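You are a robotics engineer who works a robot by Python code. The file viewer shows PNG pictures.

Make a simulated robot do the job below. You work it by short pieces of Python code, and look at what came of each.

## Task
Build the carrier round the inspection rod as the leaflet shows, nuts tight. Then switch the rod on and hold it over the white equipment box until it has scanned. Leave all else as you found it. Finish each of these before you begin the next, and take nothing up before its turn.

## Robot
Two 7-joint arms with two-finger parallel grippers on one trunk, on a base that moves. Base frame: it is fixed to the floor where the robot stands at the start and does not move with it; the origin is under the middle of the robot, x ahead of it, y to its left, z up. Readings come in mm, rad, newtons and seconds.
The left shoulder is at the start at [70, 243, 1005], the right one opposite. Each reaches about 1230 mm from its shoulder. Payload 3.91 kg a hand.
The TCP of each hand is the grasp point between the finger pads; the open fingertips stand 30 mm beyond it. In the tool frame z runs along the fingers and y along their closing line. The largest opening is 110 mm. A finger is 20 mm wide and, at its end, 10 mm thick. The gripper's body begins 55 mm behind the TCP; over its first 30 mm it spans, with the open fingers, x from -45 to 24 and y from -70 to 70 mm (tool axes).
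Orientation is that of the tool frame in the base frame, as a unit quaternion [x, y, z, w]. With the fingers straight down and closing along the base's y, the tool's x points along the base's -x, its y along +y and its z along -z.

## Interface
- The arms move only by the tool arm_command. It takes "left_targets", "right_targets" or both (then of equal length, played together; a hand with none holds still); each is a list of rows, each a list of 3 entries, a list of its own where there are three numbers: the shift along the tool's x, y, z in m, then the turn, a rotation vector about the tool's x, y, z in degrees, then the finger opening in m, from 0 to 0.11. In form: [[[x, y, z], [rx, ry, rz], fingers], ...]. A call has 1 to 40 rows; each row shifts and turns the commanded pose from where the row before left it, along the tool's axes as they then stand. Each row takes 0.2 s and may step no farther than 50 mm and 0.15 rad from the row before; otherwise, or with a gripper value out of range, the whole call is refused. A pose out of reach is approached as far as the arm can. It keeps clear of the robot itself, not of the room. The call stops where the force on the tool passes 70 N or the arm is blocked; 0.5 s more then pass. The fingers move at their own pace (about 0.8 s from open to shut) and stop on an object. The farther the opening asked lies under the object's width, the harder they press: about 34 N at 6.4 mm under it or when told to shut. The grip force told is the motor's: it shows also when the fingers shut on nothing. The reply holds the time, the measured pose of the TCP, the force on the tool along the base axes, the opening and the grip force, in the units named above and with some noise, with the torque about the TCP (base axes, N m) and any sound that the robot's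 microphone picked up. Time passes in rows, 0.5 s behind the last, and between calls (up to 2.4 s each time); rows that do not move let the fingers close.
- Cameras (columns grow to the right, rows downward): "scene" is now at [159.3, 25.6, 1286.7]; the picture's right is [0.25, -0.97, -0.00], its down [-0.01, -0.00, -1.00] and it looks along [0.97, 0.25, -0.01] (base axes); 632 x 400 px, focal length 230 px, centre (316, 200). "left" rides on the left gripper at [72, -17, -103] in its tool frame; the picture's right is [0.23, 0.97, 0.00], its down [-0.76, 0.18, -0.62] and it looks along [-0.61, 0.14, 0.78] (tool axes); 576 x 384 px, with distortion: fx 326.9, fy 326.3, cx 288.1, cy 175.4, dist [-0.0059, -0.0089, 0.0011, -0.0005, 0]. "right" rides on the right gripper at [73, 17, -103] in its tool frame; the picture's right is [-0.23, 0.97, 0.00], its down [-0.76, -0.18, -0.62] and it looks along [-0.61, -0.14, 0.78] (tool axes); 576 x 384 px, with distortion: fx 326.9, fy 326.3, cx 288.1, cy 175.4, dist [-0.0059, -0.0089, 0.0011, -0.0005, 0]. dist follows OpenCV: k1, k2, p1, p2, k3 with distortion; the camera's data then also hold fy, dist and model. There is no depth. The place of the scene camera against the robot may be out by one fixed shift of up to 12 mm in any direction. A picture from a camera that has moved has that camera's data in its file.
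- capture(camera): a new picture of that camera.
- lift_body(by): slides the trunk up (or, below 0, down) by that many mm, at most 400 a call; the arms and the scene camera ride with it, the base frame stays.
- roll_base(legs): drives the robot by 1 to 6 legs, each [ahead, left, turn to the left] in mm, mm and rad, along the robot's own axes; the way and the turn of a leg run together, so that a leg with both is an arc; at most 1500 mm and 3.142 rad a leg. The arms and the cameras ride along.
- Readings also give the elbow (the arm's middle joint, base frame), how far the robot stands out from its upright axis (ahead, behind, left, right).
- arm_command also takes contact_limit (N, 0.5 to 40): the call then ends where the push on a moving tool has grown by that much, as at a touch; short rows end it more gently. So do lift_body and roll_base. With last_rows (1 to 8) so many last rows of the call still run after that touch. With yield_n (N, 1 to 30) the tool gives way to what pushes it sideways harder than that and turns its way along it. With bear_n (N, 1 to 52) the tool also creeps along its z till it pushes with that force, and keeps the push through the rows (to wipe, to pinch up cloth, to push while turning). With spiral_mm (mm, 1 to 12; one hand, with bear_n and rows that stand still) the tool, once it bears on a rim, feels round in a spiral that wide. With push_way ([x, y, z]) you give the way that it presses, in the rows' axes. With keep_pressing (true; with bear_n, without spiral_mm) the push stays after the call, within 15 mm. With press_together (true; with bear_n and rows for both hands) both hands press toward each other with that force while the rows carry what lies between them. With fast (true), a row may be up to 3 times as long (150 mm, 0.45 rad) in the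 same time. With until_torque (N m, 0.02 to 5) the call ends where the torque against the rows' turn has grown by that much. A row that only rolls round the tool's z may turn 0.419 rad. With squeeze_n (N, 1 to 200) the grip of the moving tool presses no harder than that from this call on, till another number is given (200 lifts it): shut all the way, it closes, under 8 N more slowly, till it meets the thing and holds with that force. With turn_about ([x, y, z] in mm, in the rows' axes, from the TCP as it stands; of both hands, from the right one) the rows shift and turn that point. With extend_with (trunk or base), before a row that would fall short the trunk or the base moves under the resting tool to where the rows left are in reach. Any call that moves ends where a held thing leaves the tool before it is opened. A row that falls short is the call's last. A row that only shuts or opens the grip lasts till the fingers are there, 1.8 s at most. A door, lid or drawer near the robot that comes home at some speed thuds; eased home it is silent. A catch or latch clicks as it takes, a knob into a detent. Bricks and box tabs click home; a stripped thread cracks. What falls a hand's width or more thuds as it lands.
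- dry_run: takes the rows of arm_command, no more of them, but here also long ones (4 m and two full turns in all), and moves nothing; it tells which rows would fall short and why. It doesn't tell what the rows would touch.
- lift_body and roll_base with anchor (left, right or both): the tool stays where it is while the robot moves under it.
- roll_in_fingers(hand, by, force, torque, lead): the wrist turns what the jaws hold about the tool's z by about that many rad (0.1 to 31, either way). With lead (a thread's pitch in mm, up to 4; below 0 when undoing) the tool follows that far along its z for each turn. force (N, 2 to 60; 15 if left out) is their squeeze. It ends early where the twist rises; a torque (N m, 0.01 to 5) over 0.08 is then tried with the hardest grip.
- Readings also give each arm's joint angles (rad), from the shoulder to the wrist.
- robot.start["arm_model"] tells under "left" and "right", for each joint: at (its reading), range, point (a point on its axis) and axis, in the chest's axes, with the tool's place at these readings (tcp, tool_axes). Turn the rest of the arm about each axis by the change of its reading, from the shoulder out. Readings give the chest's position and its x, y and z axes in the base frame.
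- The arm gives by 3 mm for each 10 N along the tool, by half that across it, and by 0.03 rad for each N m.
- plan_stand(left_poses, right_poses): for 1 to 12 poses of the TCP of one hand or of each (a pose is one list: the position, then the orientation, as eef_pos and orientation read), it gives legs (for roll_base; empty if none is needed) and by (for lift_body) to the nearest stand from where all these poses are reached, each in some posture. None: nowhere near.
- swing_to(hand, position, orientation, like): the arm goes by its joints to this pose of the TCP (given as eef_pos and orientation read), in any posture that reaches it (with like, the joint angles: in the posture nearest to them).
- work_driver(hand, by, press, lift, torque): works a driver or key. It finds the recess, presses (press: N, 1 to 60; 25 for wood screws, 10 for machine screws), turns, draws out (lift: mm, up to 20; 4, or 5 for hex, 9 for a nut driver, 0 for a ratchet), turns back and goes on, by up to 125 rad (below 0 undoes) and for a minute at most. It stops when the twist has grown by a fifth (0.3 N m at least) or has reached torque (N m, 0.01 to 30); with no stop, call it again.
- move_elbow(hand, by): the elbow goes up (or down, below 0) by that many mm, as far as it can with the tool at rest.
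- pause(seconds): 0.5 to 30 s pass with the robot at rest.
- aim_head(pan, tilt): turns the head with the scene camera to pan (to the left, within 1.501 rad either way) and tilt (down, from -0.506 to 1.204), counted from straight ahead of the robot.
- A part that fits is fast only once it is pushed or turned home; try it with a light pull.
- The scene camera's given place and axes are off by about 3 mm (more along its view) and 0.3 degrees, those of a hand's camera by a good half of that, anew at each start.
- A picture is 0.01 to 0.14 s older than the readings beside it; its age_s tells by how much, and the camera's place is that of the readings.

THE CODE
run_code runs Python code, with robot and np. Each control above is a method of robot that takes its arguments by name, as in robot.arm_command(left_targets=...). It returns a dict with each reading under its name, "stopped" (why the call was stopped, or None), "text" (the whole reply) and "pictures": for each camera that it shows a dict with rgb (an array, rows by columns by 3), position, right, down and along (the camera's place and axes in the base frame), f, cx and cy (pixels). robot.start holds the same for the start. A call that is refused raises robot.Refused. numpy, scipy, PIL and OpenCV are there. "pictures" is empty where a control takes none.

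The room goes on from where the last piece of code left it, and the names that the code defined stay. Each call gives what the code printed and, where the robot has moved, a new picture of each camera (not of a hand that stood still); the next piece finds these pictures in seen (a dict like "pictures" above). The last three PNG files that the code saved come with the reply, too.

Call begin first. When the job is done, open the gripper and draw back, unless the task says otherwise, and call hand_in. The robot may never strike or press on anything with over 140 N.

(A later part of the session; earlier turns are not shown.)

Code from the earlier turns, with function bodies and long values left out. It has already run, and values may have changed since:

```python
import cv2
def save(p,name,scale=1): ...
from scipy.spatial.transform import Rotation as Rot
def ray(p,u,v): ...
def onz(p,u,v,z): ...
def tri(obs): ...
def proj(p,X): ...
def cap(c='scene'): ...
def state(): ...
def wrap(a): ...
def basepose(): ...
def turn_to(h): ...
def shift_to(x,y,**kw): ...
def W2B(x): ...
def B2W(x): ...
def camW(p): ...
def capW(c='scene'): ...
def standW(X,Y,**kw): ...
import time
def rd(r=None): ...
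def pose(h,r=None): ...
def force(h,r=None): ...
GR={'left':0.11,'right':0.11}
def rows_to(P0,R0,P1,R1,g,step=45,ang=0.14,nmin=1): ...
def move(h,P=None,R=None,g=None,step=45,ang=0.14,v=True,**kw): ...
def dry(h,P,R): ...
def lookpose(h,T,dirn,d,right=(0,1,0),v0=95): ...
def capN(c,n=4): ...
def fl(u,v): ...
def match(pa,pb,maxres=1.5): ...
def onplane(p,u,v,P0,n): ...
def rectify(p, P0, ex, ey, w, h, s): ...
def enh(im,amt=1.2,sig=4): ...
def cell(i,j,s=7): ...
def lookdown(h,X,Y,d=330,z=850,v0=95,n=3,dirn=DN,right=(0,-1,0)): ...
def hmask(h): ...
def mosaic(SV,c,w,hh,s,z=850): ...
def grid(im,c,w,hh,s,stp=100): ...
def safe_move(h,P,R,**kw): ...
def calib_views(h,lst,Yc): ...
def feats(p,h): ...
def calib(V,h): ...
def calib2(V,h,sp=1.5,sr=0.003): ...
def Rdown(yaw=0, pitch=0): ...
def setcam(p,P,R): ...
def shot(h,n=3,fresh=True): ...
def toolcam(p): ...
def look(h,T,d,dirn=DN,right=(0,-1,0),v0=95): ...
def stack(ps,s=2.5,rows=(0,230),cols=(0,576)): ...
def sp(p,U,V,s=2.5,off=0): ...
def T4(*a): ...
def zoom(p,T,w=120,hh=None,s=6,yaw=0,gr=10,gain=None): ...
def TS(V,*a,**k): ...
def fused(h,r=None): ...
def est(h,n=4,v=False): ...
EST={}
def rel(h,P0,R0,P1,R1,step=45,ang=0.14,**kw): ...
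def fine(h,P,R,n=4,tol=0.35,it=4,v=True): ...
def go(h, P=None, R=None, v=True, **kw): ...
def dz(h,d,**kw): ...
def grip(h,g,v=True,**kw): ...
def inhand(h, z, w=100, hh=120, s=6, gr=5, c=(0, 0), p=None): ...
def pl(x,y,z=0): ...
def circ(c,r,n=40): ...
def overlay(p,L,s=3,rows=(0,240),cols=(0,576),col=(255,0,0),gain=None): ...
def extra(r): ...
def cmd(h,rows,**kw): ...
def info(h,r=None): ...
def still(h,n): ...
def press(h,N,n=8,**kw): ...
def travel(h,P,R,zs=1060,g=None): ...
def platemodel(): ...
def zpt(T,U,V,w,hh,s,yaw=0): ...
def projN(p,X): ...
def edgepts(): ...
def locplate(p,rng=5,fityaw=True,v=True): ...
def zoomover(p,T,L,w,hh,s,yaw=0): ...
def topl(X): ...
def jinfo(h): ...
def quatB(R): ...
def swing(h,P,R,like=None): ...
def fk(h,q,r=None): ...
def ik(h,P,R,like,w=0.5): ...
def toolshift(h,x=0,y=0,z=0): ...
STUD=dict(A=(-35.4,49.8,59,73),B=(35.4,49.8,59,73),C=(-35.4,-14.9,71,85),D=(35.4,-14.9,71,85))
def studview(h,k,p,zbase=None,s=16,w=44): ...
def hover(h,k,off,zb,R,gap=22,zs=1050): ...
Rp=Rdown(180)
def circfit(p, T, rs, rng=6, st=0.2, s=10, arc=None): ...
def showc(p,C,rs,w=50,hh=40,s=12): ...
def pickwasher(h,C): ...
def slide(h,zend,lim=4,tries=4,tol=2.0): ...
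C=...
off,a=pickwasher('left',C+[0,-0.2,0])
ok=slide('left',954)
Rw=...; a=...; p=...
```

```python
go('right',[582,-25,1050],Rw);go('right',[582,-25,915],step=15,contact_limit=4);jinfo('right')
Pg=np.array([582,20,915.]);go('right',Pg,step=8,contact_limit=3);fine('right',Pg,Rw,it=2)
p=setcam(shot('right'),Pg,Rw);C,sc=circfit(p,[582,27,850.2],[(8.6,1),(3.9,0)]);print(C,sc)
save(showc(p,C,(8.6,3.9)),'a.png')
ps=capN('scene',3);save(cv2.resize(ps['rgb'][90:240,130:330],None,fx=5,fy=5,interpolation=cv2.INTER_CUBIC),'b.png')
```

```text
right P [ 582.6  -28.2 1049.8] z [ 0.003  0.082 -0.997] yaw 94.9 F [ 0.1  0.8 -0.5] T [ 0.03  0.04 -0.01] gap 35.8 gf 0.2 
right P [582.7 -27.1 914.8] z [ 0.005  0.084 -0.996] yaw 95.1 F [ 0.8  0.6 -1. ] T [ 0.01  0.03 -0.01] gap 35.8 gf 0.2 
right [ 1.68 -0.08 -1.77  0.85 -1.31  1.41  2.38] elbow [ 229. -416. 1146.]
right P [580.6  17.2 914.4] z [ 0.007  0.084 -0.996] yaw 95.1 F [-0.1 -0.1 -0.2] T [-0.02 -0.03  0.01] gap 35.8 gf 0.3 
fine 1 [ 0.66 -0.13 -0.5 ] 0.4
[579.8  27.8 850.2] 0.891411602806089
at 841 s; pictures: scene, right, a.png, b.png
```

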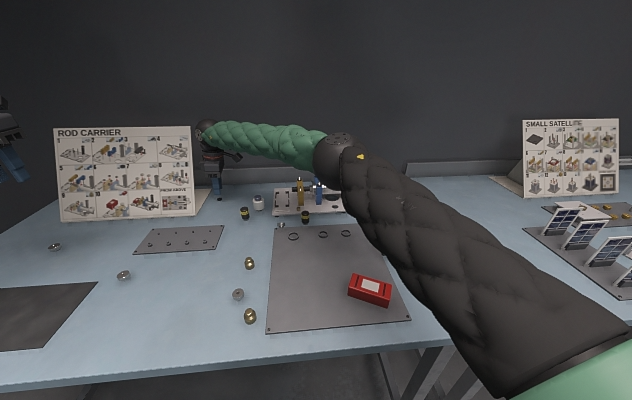

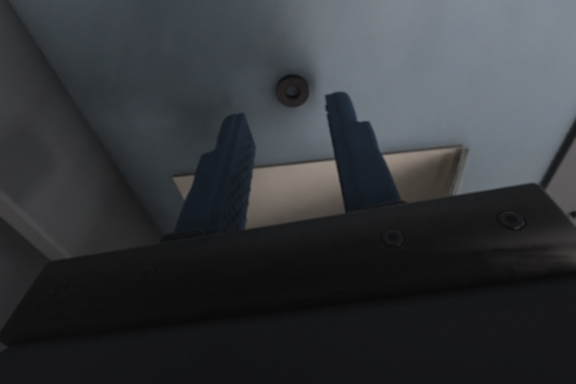

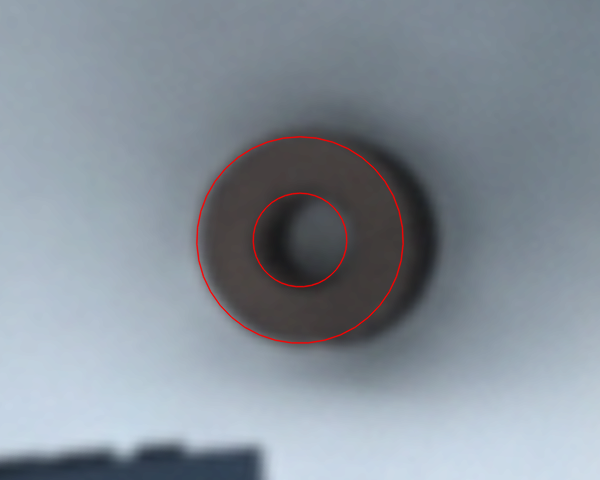

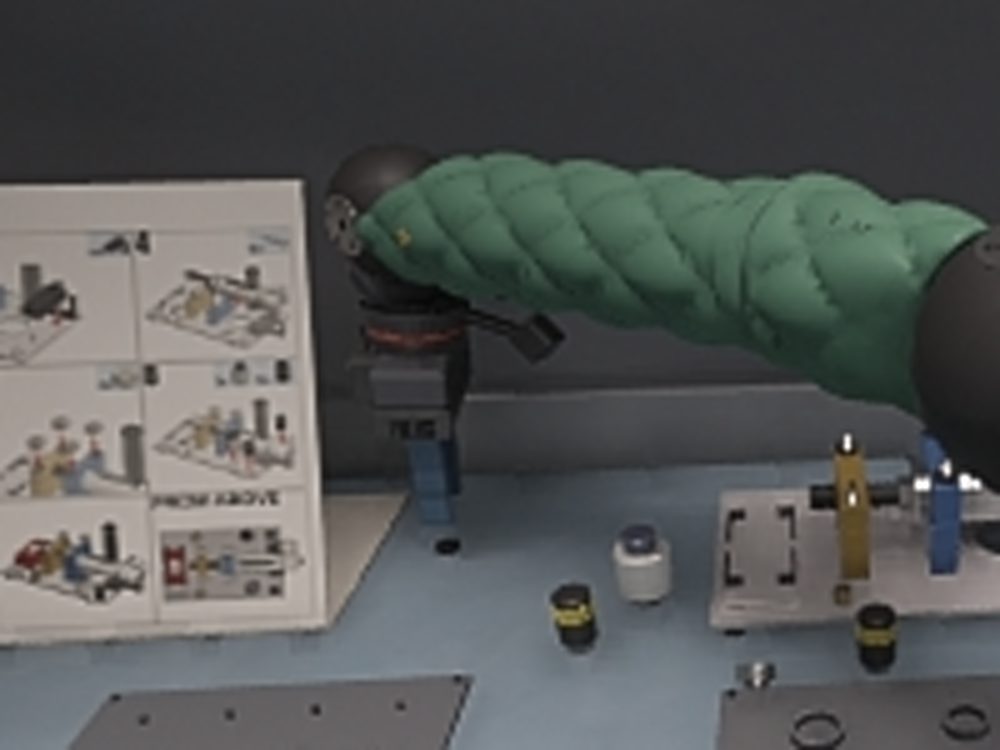

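```python
off,a=pickwasher('right',C+[-0.2,-2.2-2.5,0])
go('right',[580,-30,925],step=15,v=False);go('right',[570,-60,1050],v=False)
def hover(h,k,off,zb,R,gap=22,zs=1050,zo=None):
    x,y,zc,zt=STUD[k];P=pl(x,y,zt+gap)-R@np.array([off[0],off[1],zo or zb])+[0,0,zb-(zo or zb)]
    travel(h,P,R,zs=zs);fine(h,P,R);jinfo(h)
    p=setcam(shot(h),P,R);return p
p=hover('right','A',off,31,Rw,gap=26,zo=28.5)
save(a,'a.png');save(studview('right','A',p),'c.png')
```

```text
>> stopped in row 6 (right hand): the force on the tool changed by as much as was asked; the commanded pose now lies on the row's line, as far along as the tool got
touch 881.7017805790557 True
right P [580.3  22.6 882.4] z [ 0.001  0.084 -0.996] yaw 94.8 F [ 0.6 -0.5 -0.4] T [-0.02  0.02 -0.01] gap 16.5 gf 13.2 
in hand [2.41 0.34] 24.605
fine 1 [ 0.32  0.1  -0.67] 0.27
right [ 1.8   0.46 -1.74  1.48 -1.31  1.45  2.48] elbow [ 187. -700. 1203.]
at 861 s; pictures: scene, right, a.png, c.png
```

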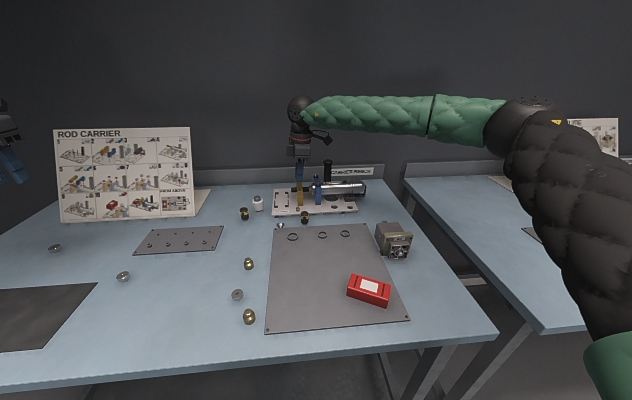

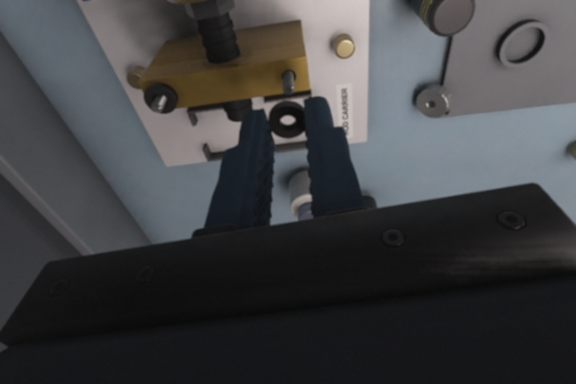

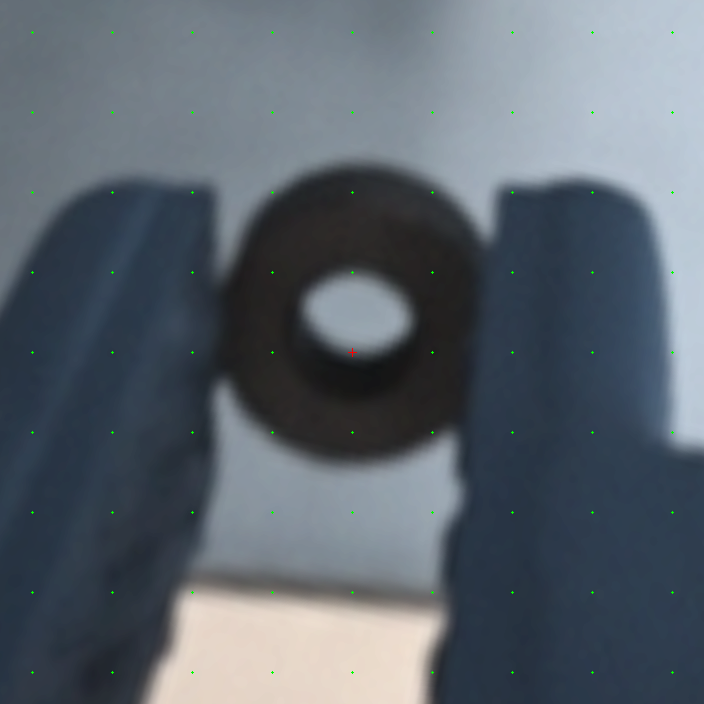

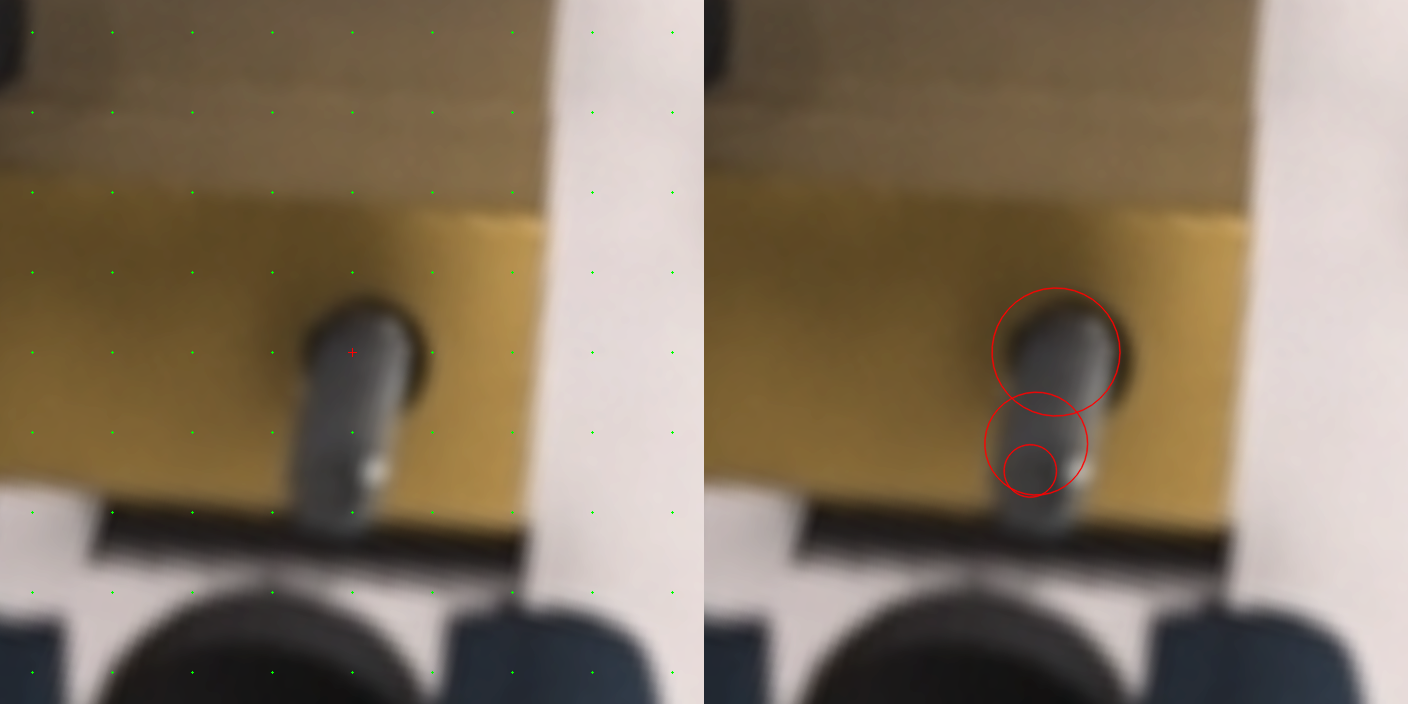

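```python
t=toolshift('right',-0.2,0.7,0);t[2]=EST['right'][0][2]-19
go('right',t,step=8,v=False)
ok=slide('right',955.3)
if ok:
    grip('right',0.03);dz('right',60,step=10,v=False)
    travel('right',[480,-330,1060],Rdown(180),g=0.11)
    q=look('right',pl(0,15,60),230);q1=look('right',pl(0,15,60),250,[0.6,0,-0.8])
    save(np.vstack([overlay(q,[]),overlay(q1,[])]),'b.png');locplate(q);locplate(q1)
```

```text
>> stopped in row 12 (right hand): the force on the tool changed by as much as was asked; the commanded pose now lies on the row's line, as far along as the tool got
right P [ 497.1 -281.6  955.4] z [-0.003  0.082 -0.997] yaw 94.8 F [-0.8 -0.1 -0.4] T [-0.05  0.01  0.  ] gap 16.0 gf 13.9 STOP
right P [ 496.8 -281.7  954.9] z [ 0.007  0.09  -0.996] yaw 94.9 F [0.2 0.8 0.1] T [ 0.01 -0.01  0.02] gap 30.0 gf 0.1 
plate fit [0.17 1.71] -0.14 inl 78 / 147 nx 60 ny 18
plate fit [ 1.69 -1.26] -0.17 inl 98 / 140 nx 63 ny 36
at 875 s; pictures: scene, right, b.png
```

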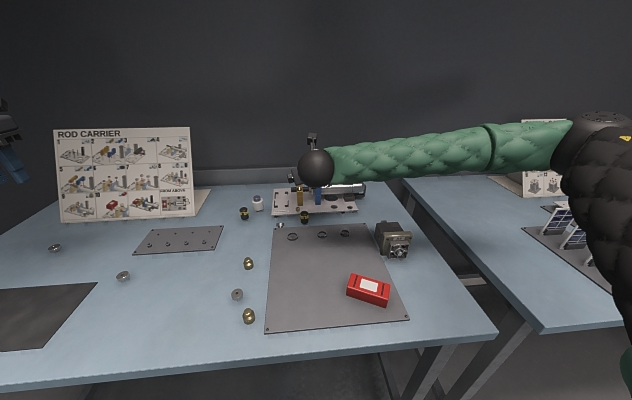

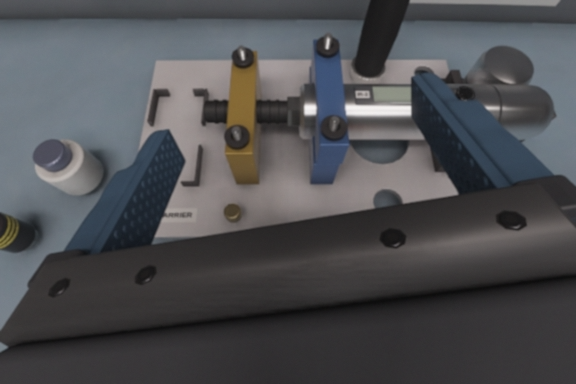

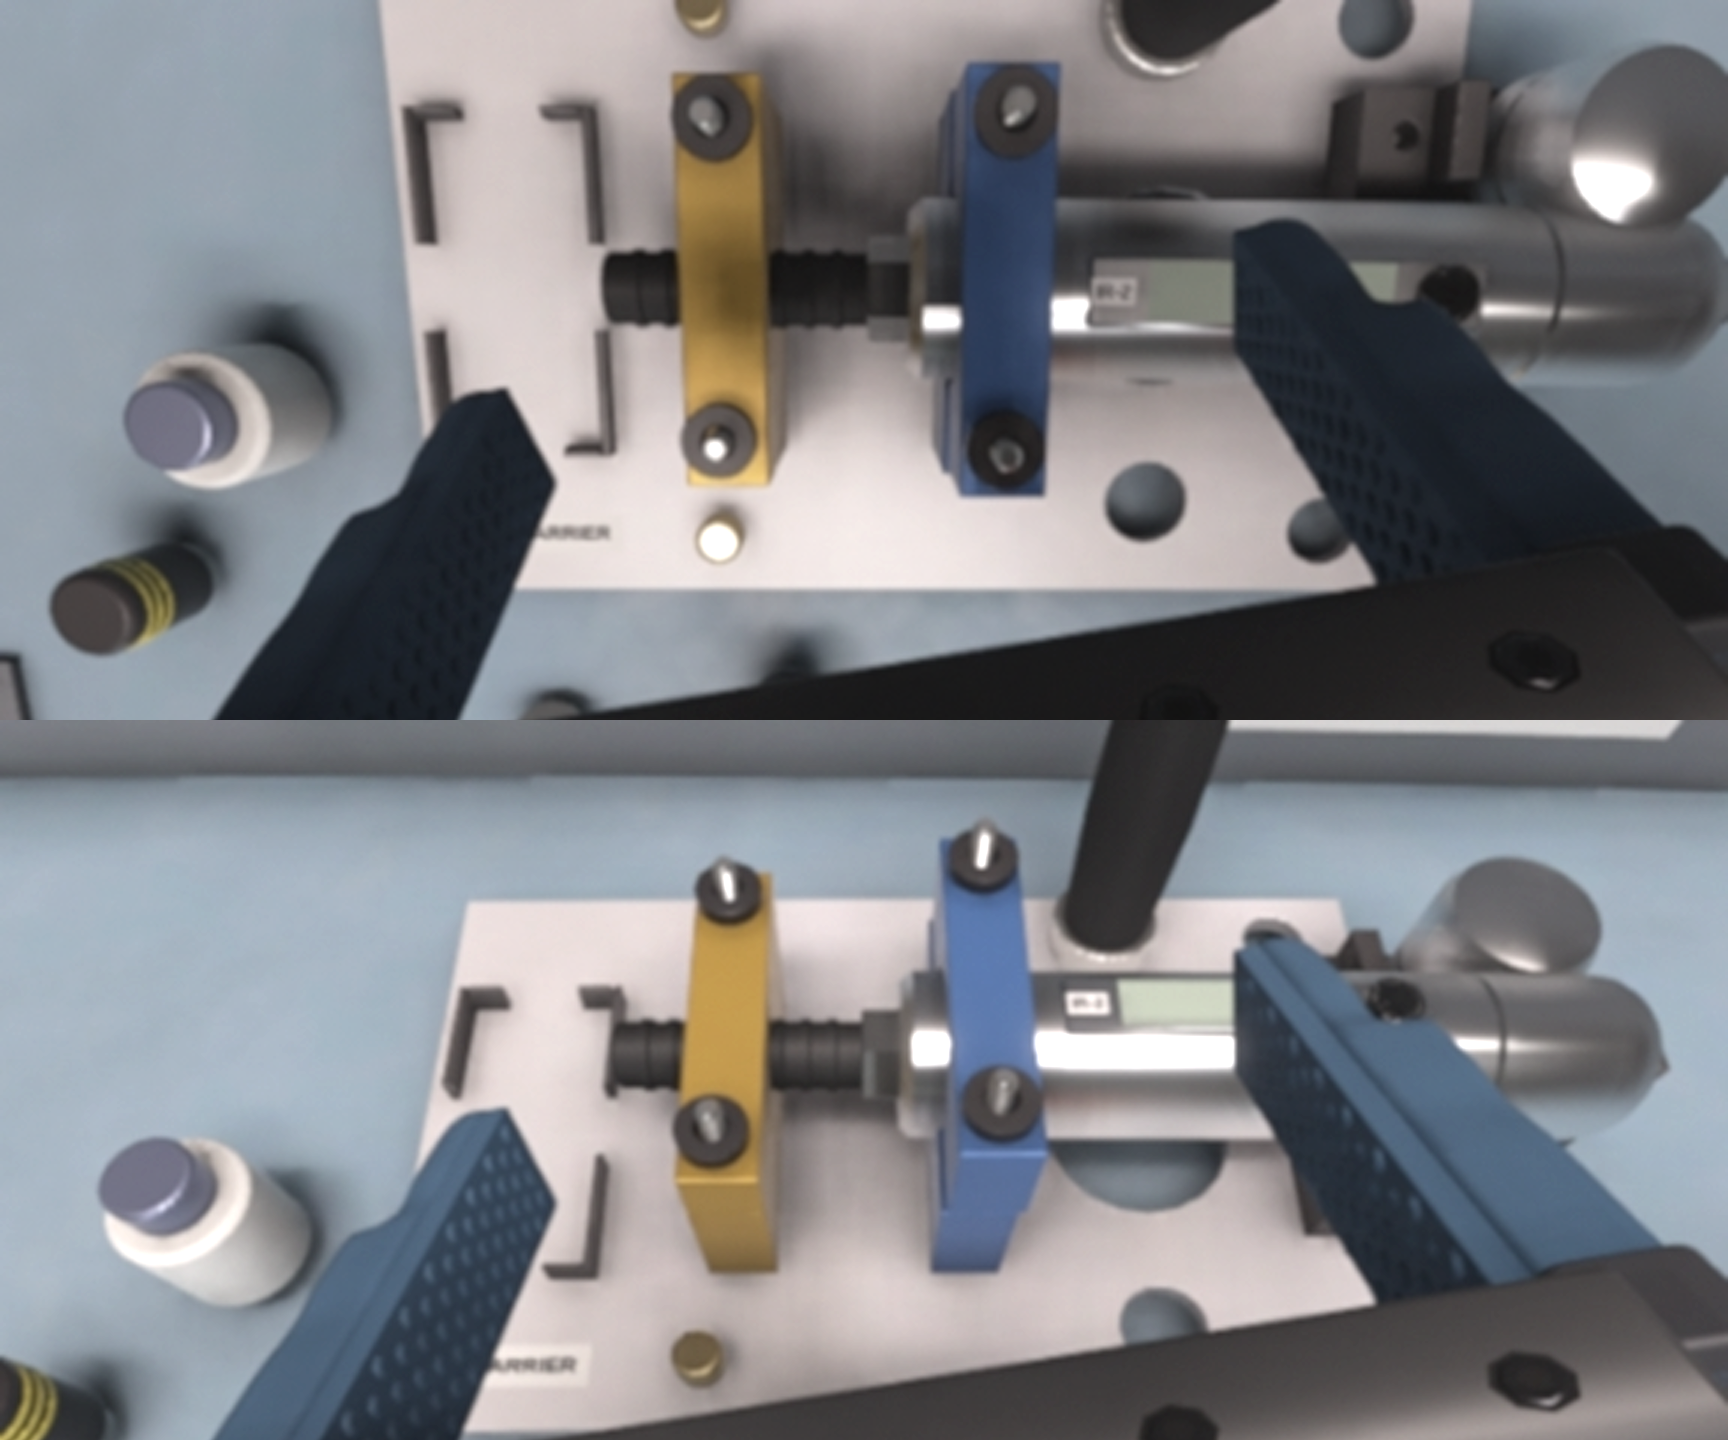

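```python
EST['right']=fused('right');go('right',EST['right'][0]+[-30,0,90],v=False)
travel('right',[300,-600,1120],Rdown(180),zs=1120)
travel('left',[260,130,1020],Rdown(180),zs=1080,g=0.07);jinfo('left')
NV=[look('left',[224,162,860],190,[-0.1,0,-1]),look('left',[224,162,860],200,[-0.7,0,-0.7])]
save(stack(NV,s=6,rows=(45,145),cols=(200,376)),'a.png');jinfo('left')
```

```text
left [ 1.68  1.23 -1.43  2.1  -1.43  1.75  0.9 ] elbow [ -84.  489. 1114.]
left [ 1.56  1.19 -1.52  1.96 -1.31  1.86  0.58] elbow [ -68.  482. 1091.]
at 887 s; pictures: scene, right, left, a.png
```

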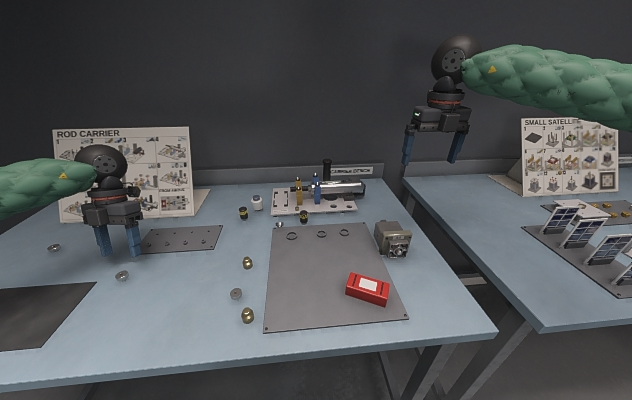

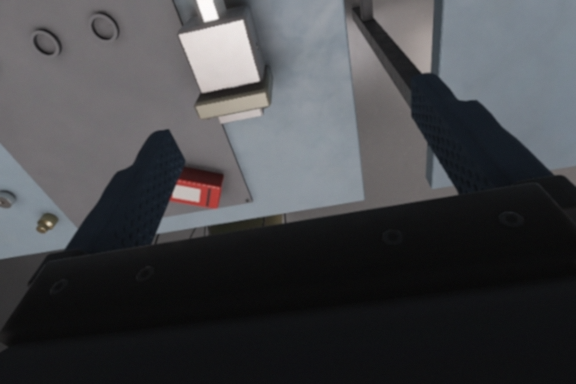

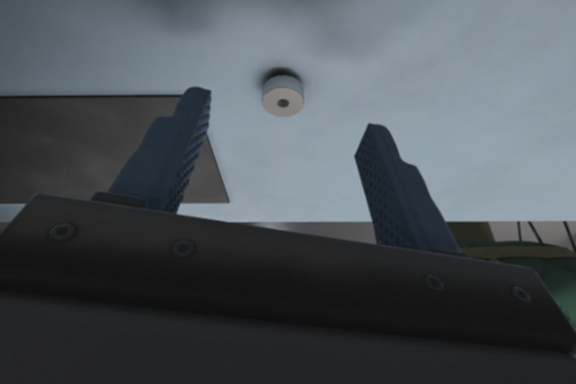

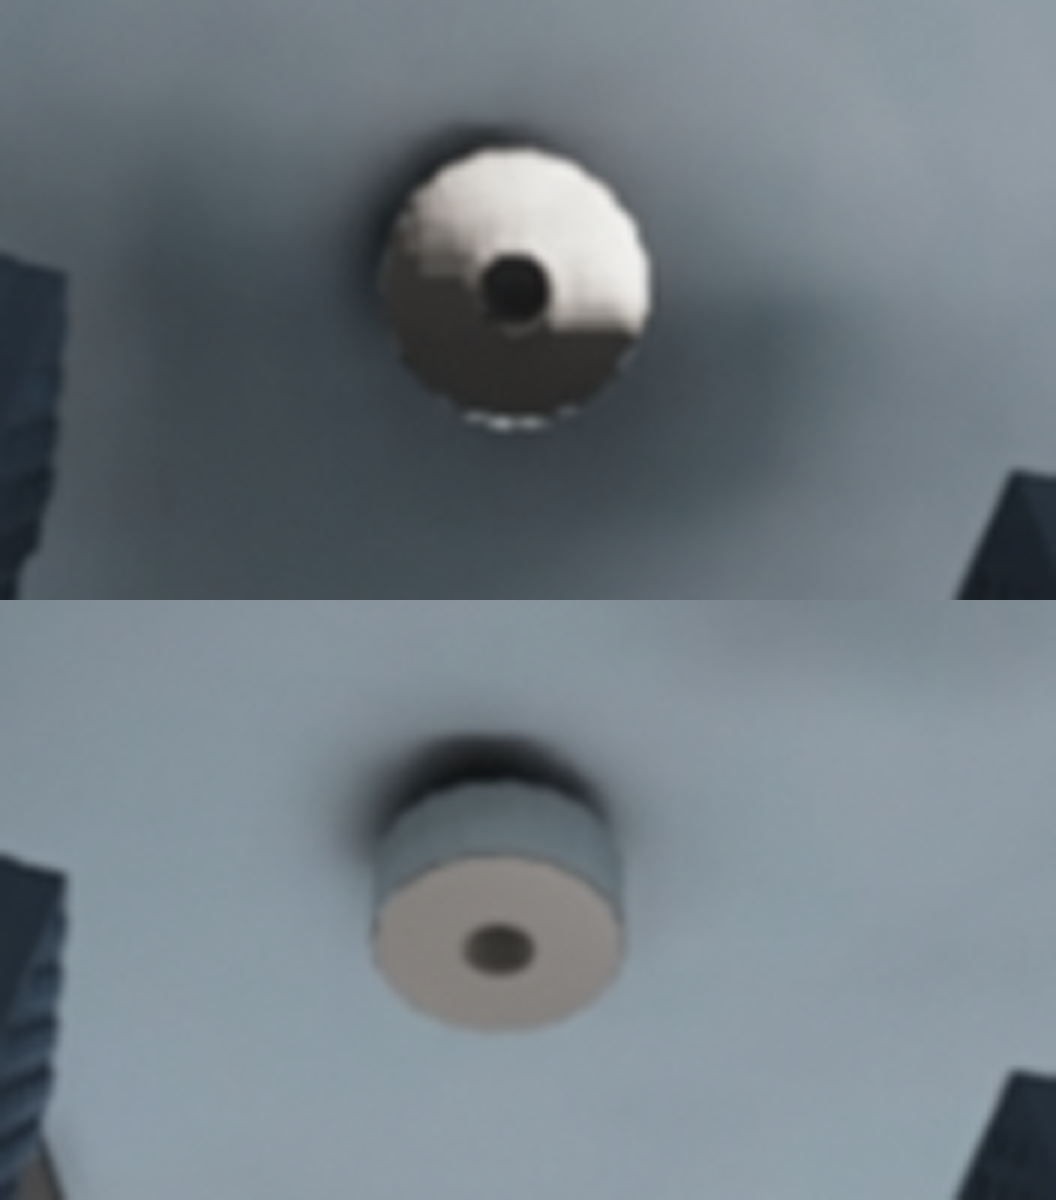

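```python
f=lambda U,V:((U+.5)/6-.5+200,(V+.5)/6-.5+45)
X,res=tri([(NV[0],*f(516,288)),(NV[1],*f(499,349))]);print(X,res)
def findnut(h,XY,R,zs=1050,zt=864):
    Pg=np.array([*XY,905.]);travel(h,Pg,R,zs=zs,g=0.042);fine(h,Pg,R,it=3,n=5);jinfo(h)
    p=setcam(shot(h),Pg,R);C,sc=circfit(p,[*XY,zt],[(12.4,0),(3.4,1),(3.4,1)]);print(C,sc)
    return C,showc(p,C,(12.4,3.4))
C,im=findnut('left',X[:2],Rdown(180),zs=960);save(im,'a.png')
```

```text
[225.345 165.128 864.53 ] [0.0, 0.0]
fine 0 [-0.25 -0.79 -1.24] 0.29
left [ 1.5   1.35 -1.47  2.18 -1.57  1.6   0.83] elbow [-144.  511. 1086.]
[225.545 165.328 864.   ] 1.4286355070884522
at 895 s; pictures: scene, left, a.png
```

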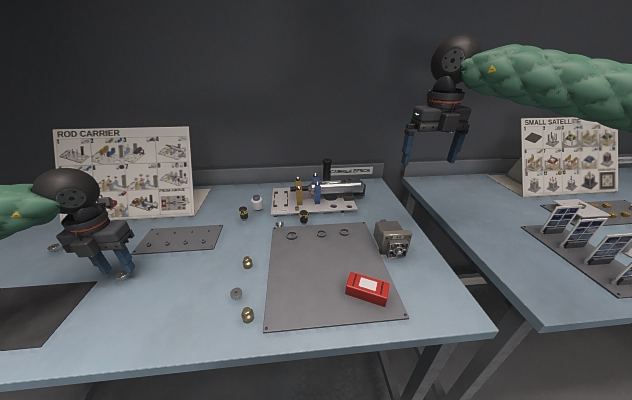

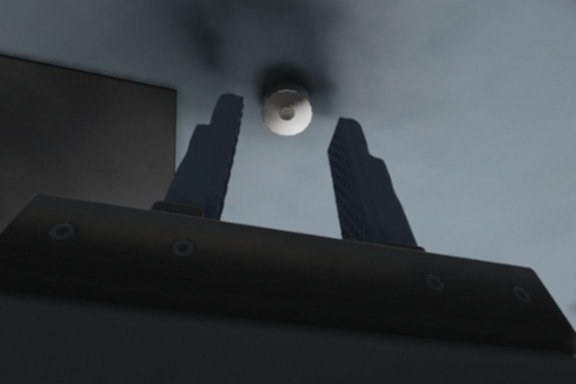

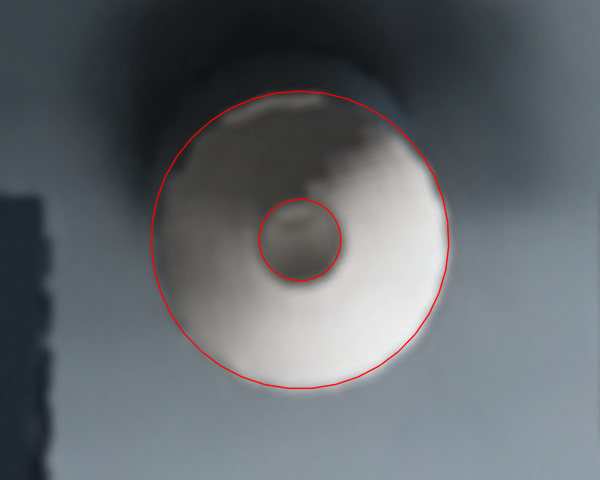

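```python
def toolfit(h,z,rs,rng=4,p=None):
    p=p or shot(h);q=toolcam(p)
    # mirror tool frame to a z-up frame: X=x, Y=-y, Z=-z
    F=np.diag([1.,-1,-1]);w=dict(q)
    for k in('position','right','down','along'): w[k]=F@q[k]
    C,sc=circfit(w,[0,0,-z],rs,rng=rng,st=0.1)
    return np.array([C[0],-C[1]]),sc,showc(w,C,sorted(set(r[0] for r in rs)))
NR=[(12.4,0),(3.4,1),(3.4,1)]
def picknut(h,C):
    go(h,[C[0],C[1],884.5],step=6,contact_limit=4,v=False)
    P,R=est(h,4);EST[h]=(P,EST[h][1]);zt=P[2]-864.2
    o,sc,_=toolfit(h,zt,NR);print('before',o,zt,sc)
    go(h,toolshift(h,o[0],o[1],0),v=False)
    grip(h,0.0,squeeze_n=25);dz(h,40,step=10,v=False)
    o,sc,im=toolfit(h,zt,NR);print('in hand',o,sc)
    return o,zt,im
off,zt,a=picknut('left',C)
go('left',[260,100,1000],v=False);go('left',[380,-50,1050],v=False)
Rp=Rdown(180)
p=hover('left','C',off,zt+14,Rp,gap=30)
save(a,'a.png');save(studview('left','C',p,zbase=75.3),'c.png')
```

```text
before [0.9 0.2] 20.940990081073437 2.756030318572667
left P [225.8 164.1 885.9] z [-0.003  0.003 -1.   ] yaw 179.7 F [0.  0.8 1.9] T [ 0.04 -0.03 -0.01] gap 23.6 gf 20.2 
in hand [-0.1  0.1] 2.5501327034081394
fine 1 [0.55 0.93 0.22] 0.19
left [ 1.67  0.24 -1.48  1.33 -1.51  1.69  1.09] elbow [ 230.   84. 1151.]
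at 917 s; pictures: scene, left, a.png, c.png
```

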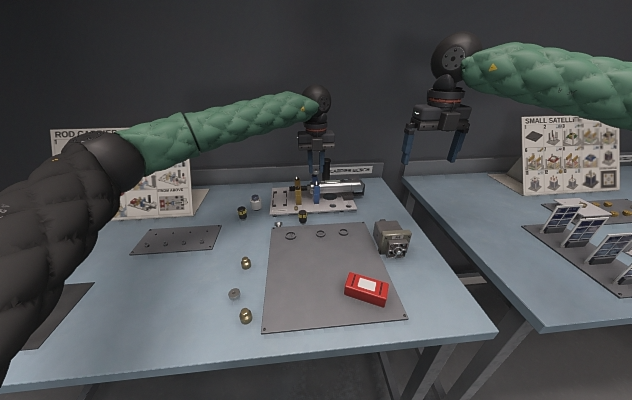

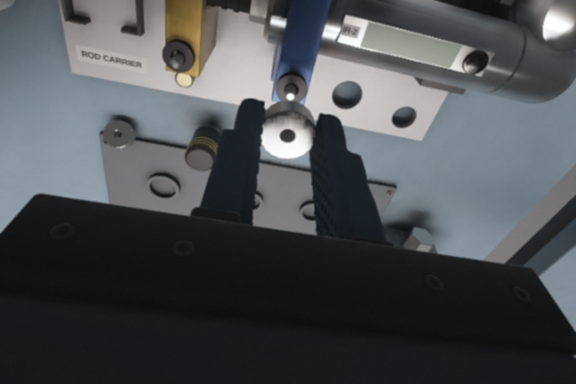

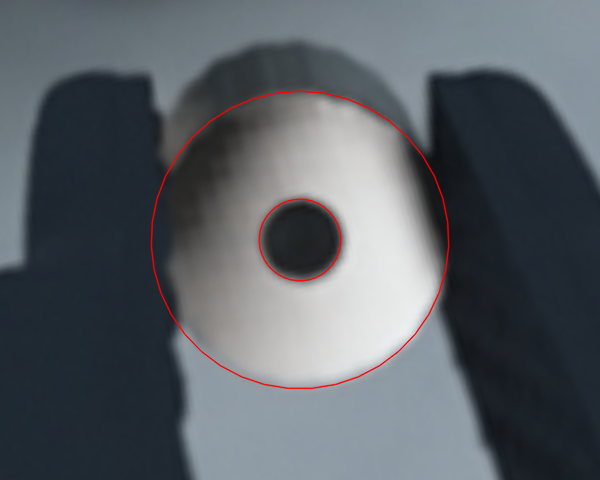

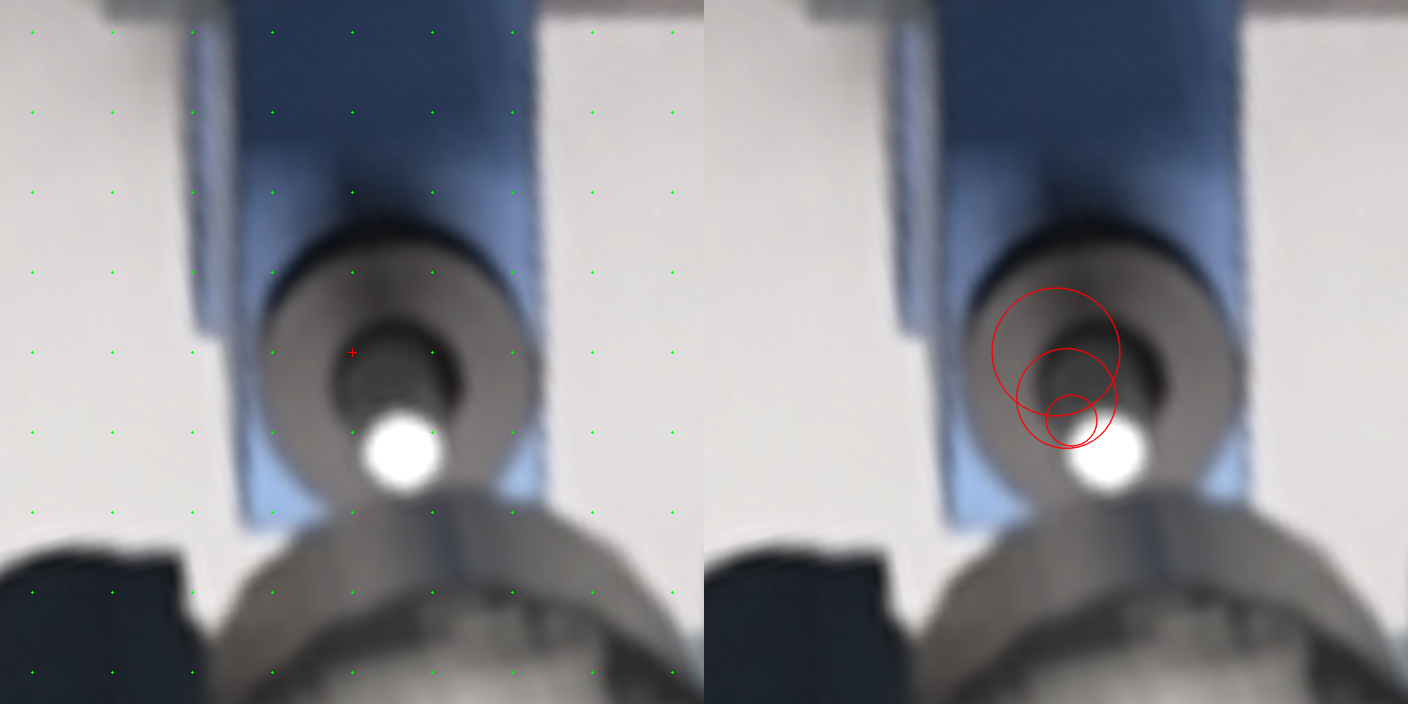

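```python
go('left',toolshift('left',-1.6,2.1,0),v=False)
p=setcam(shot('left'),*EST['left']);a=studview('left','C',p,zbase=75.3);o,sc,im=toolfit('left',(EST['left'][0][2]-939.3),[(8.6,1)]);print(o)
dz('left',-25,step=8,v=False)
r=dz('left',-16,step=1,contact_limit=3)
rd(robot.pause(seconds=1.5));info('left');print(est('left',4)[0])
o,sc,im=toolfit('left',zt,NR);print(o);save(im,'a.png')
```

```text
[1.3 0.1]
   >> stopped in row 9 (left hand): the force on the tool changed by as much as was asked; the commanded pose now lies on the row's line, as far along as the tool got
left P [ 497.3 -347.9  983.5] z [-0.001  0.002 -1.   ] yaw 179.7 F [-0.2  0.3 -0.1] T [0.   0.   0.02] gap 23.6 gf 20.4 STOP
left P [ 497.2 -347.6  984.7] z [-0.004  0.002 -1.   ] yaw 179.7 F [0.1 0.3 0. ] T [ 0.04  0.01 -0.01] gap 22.6 gf 17.8 
[ 497.53  -346.839  983.416]
[-0.1  0.3]
at 926 s; pictures: scene, left, a.png
```

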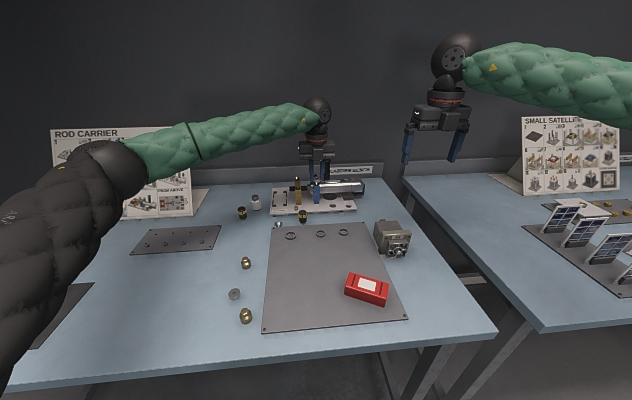

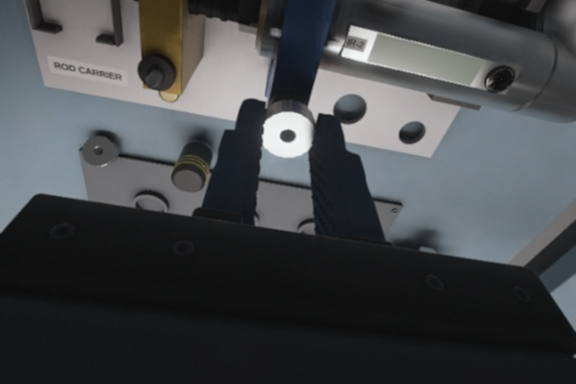

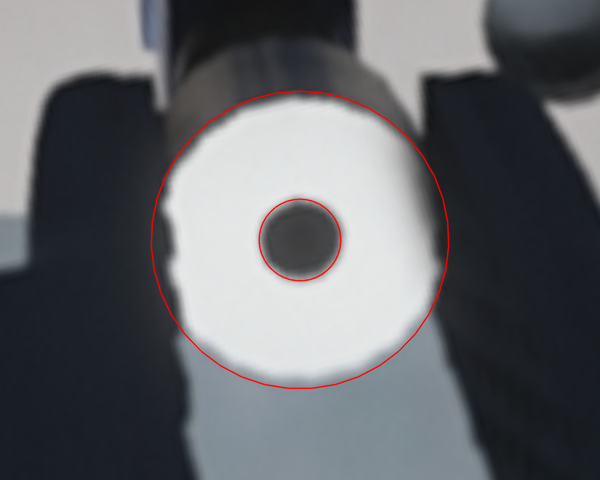

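```python
EST['right']=fused('right')
for yaw in (240,300):
    Rr=Rdown(yaw);print(dry('right',[300,-540,1100],Rr)[:100]);go('right',[300,-540,1100],Rr,v=False)
dirn=np.array([0.85,0.47,-0.2]);P,R=lookpose('right',pl(-35.4,-14.9,80),dirn,260,right=-np.cross(dirn,[0,0,1]));print(P,R[:,2],dry('right',P,R))
go('right',P+[0,0,50],R);go('right',P,R,step=15,contact_limit=4);jinfo('right')
def side(T,w=70,hh=60,s=10,h='right',p=None):
    p=p or shot(h);d=np.array(T)-p['position'];d[2]=0;d/=np.linalg.norm(d);ex=np.cross(d,[0,0,1])
    im=rectify(p,T,ex,[0,0,-1],w,hh,s).astype(float);im=np.clip(im*235/np.percentile(im,97),0,255).astype(np.uint8)
    for z in np.arange(np.ceil((T[2]-hh/2)/5)*5,T[2]+hh/2,5):
        v=int(round((T[2]-z+hh/2)*s-.5));cv2.line(im,(0,v),(14,v),(0,255,0),1);cv2.putText(im,str(int(z)),(16,v+4),0,0.4,(0,255,0),1);cv2.line(im,(im.shape[1]-14,v),(im.shape[1],v),(0,255,0),1)
    return im
save(side(pl(-35.4,-14.9,85),s=14),'a.png')
```

```text
every row is in reach
every row is in reach
[ 385.431 -407.919  995.926] [ 0.705  0.389 -0.592] every row is in reach
right P [ 383.3 -405.  1045.2] z [ 0.705  0.385 -0.595] yaw 36.8 F [-0.2 -0.6  0.3] T [0.   0.02 0.  ] gap 109.7 gf 0.1 
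right P [ 383.9 -405.6  995.5] z [ 0.706  0.384 -0.596] yaw 36.7 F [0.2 0.2 0.4] T [ 0.01 -0.    0.  ] gap 109.7 gf 0.1 
right [ 1.66  1.   -1.61  2.19 -2.24  0.9  -2.42] elbow [  21. -923. 1117.]
at 937 s; pictures: scene, right, a.png
```

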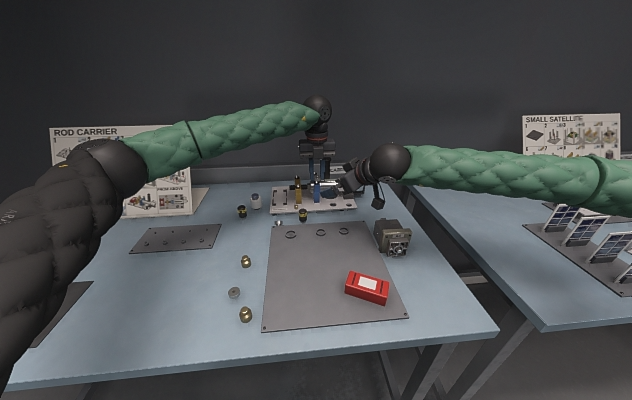

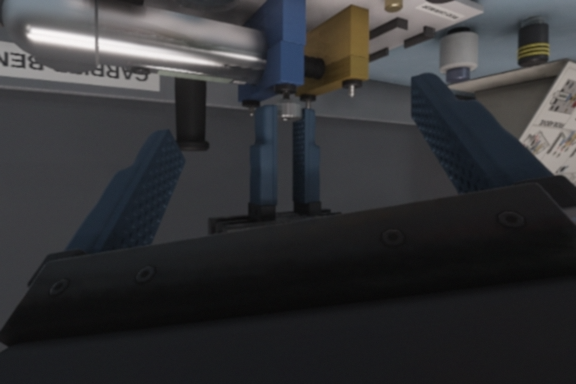

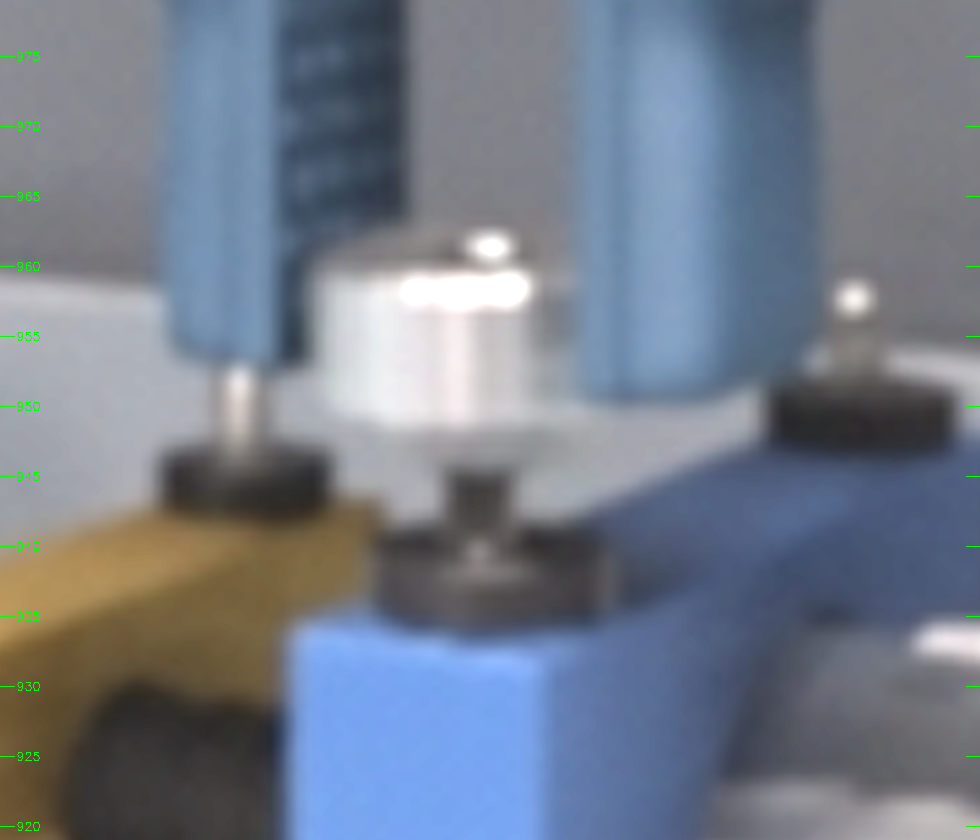

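```python
r=cmd('left',still('left',4),bear_n=4);info('left');z0=fused('left')[0];print(z0)
a=side(pl(-35.4,-14.9,85),50,40,12)
r=cmd('left',[[[0,0,0],[0,0,12],0.0]]*16,bear_n=4);info('left');print(fused('left')[0]);jinfo('left')
b=side(pl(-35.4,-14.9,85),50,40,12)
save(np.hstack([a,b]),'a.png')
```

```text
left P [ 497.4 -347.   980.3] z [-0.004 -0.001 -1.   ] yaw 179.7 F [-0.   3.   3.7] T [0.07 0.1  0.  ] gap 22.2 gf 20.0 
[ 497.696 -346.454  979.445]
left P [ 496.3 -346.   979.6] z [-0.002  0.006 -1.   ] yaw -12.1 F [-1.6  4.2  4.4] T [ 0.24 -0.06  0.01] gap 22.2 gf 20.3 
[ 496.744 -345.75   978.904]
left [ 1.62  0.24 -1.47  1.34 -1.55  1.69 -2.24] elbow [ 232.   83. 1117.]
at 943 s; pictures: scene, left, a.png
```

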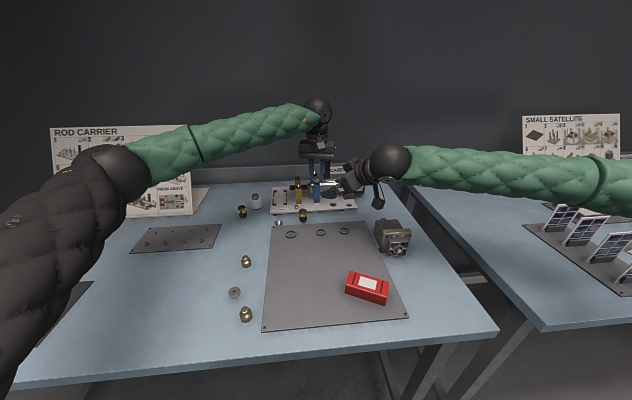

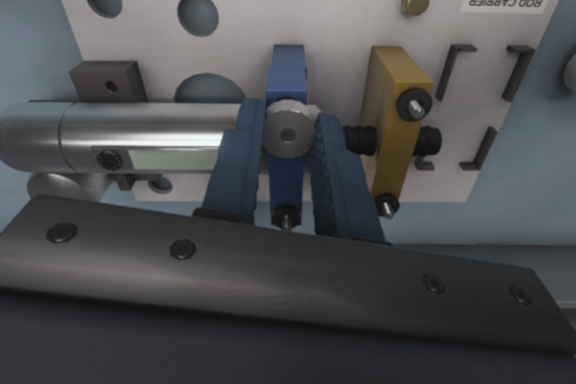

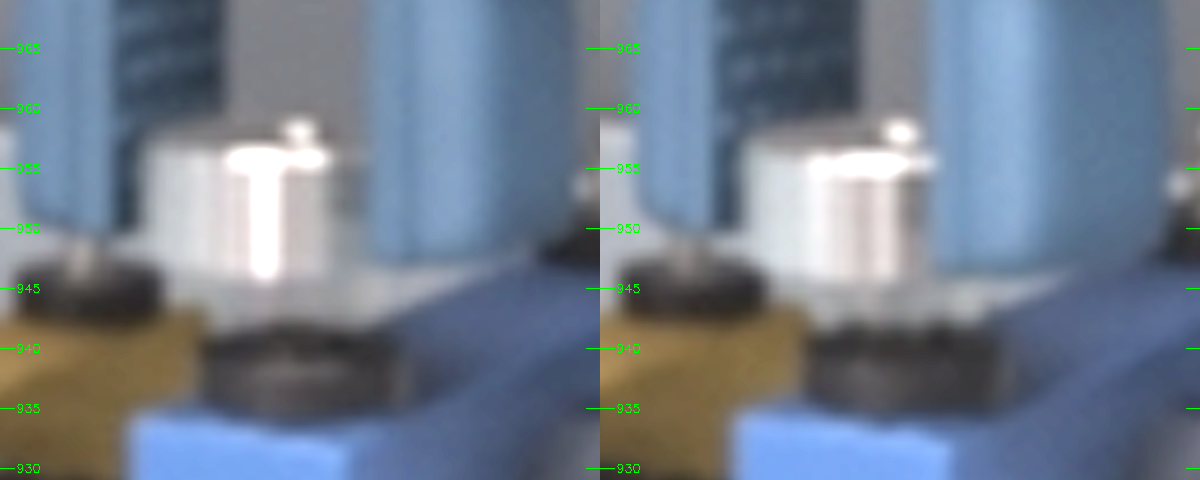

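```python
EST['left']=fused('left');go('left',EST['left'][0]+[-0.2,0.6,0.3])
def roll(h,by,**kw):
    r=robot.roll_in_fingers(hand=h,by=by,**kw);rd(r);extra(r);info(h);jinfo(h);GR[h]=r[h+'_finger_gap']/1000;EST[h]=fused(h);return r
t=time.time();r=roll('left',12.5,force=15,lead=1.0);print(time.time()-t,[k for k in r.keys()])
save(side(pl(-35.4,-14.9,85),50,40,12),'a.png')
```

```text
left P [ 496.3 -346.   979.6] z [-0.002  0.003 -1.   ] yaw -12.1 F [-2.4  2.9  3.9] T [ 0.24 -0.03  0.01] gap 22.2 gf 20.4 
   >> fingers rolled: 12.497 | strokes: 5
left P [ 497.9 -346.1  976.7] z [ 0.01   0.007 -1.   ] yaw -8.1 F [ 0.  -0.5  0.6] T [-0.04 -0.    0.01] gap 35.6 gf 0.0 
left [ 1.61  0.24 -1.46  1.35 -1.57  1.69 -2.17] elbow [ 232.   86. 1115.]
82.2378671169281 ['stopped', 'text', 'time', 'left_eef_pos', 'left_orientation', 'left_ft_force', 'left_mean force', 'left_wrist_torque', 'left_finger_gap', 'left_grasp_force', 'left_joint angles', 'left_elbow', 'right_eef_pos', 'right_orientation', 'right_ft_force', 'right_mean force', 'right_wrist_torque', 'right_finger_gap', 'right_grasp_force', 'right_joint angles', 'right_elbow', 'trunk travel left (down, up)', 'robot x, y, heading', 'stands out', 'chest position', 'chest axes', 'head pan, tilt', 'fingers rolled', 'strokes', 'pictures']
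at 989 s; pictures: scene, left, a.png
```

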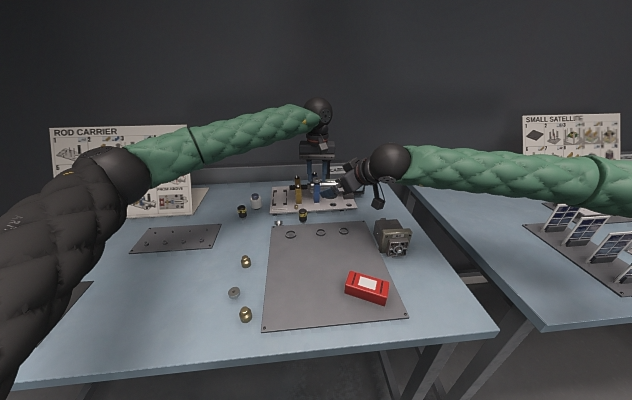

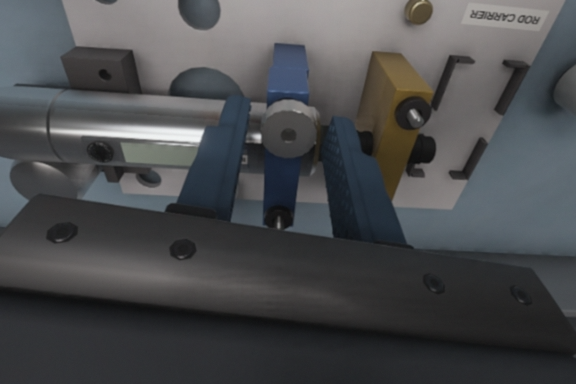

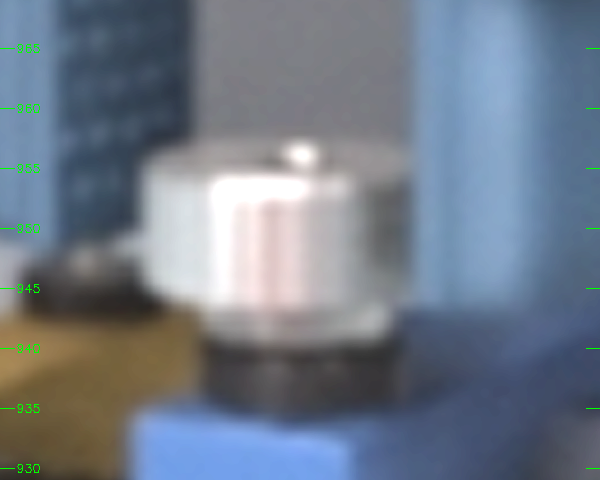

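```python
q0=shot('right')
t=time.time();r=roll('left',20,force=15,lead=1.0);print(time.time()-t)
q1=shot('right')
save(np.hstack([side(pl(-35.4,-14.9,85),50,40,12,p=q0),side(pl(-35.4,-14.9,85),50,40,12,p=q1)]),'a.png')
```

```text
>> fingers rolled: 9.826 | strokes: 7 | stopped: it turns too hard, or the strokes slip, at about 0.26 N m
left P [ 495.5 -346.4  976.4] z [ 0.  0. -1.] yaw 47.9 F [-0.  -0.9 -0.2] T [ 0.02 -0.02  0.  ] gap 35.8 gf 0.0 STOP
left [ 1.61  0.24 -1.45  1.35 -1.57  1.7  -1.19] elbow [ 232.   86. 1112.]
85.59592366218567
at 1049 s; pictures: scene, left, a.png
```

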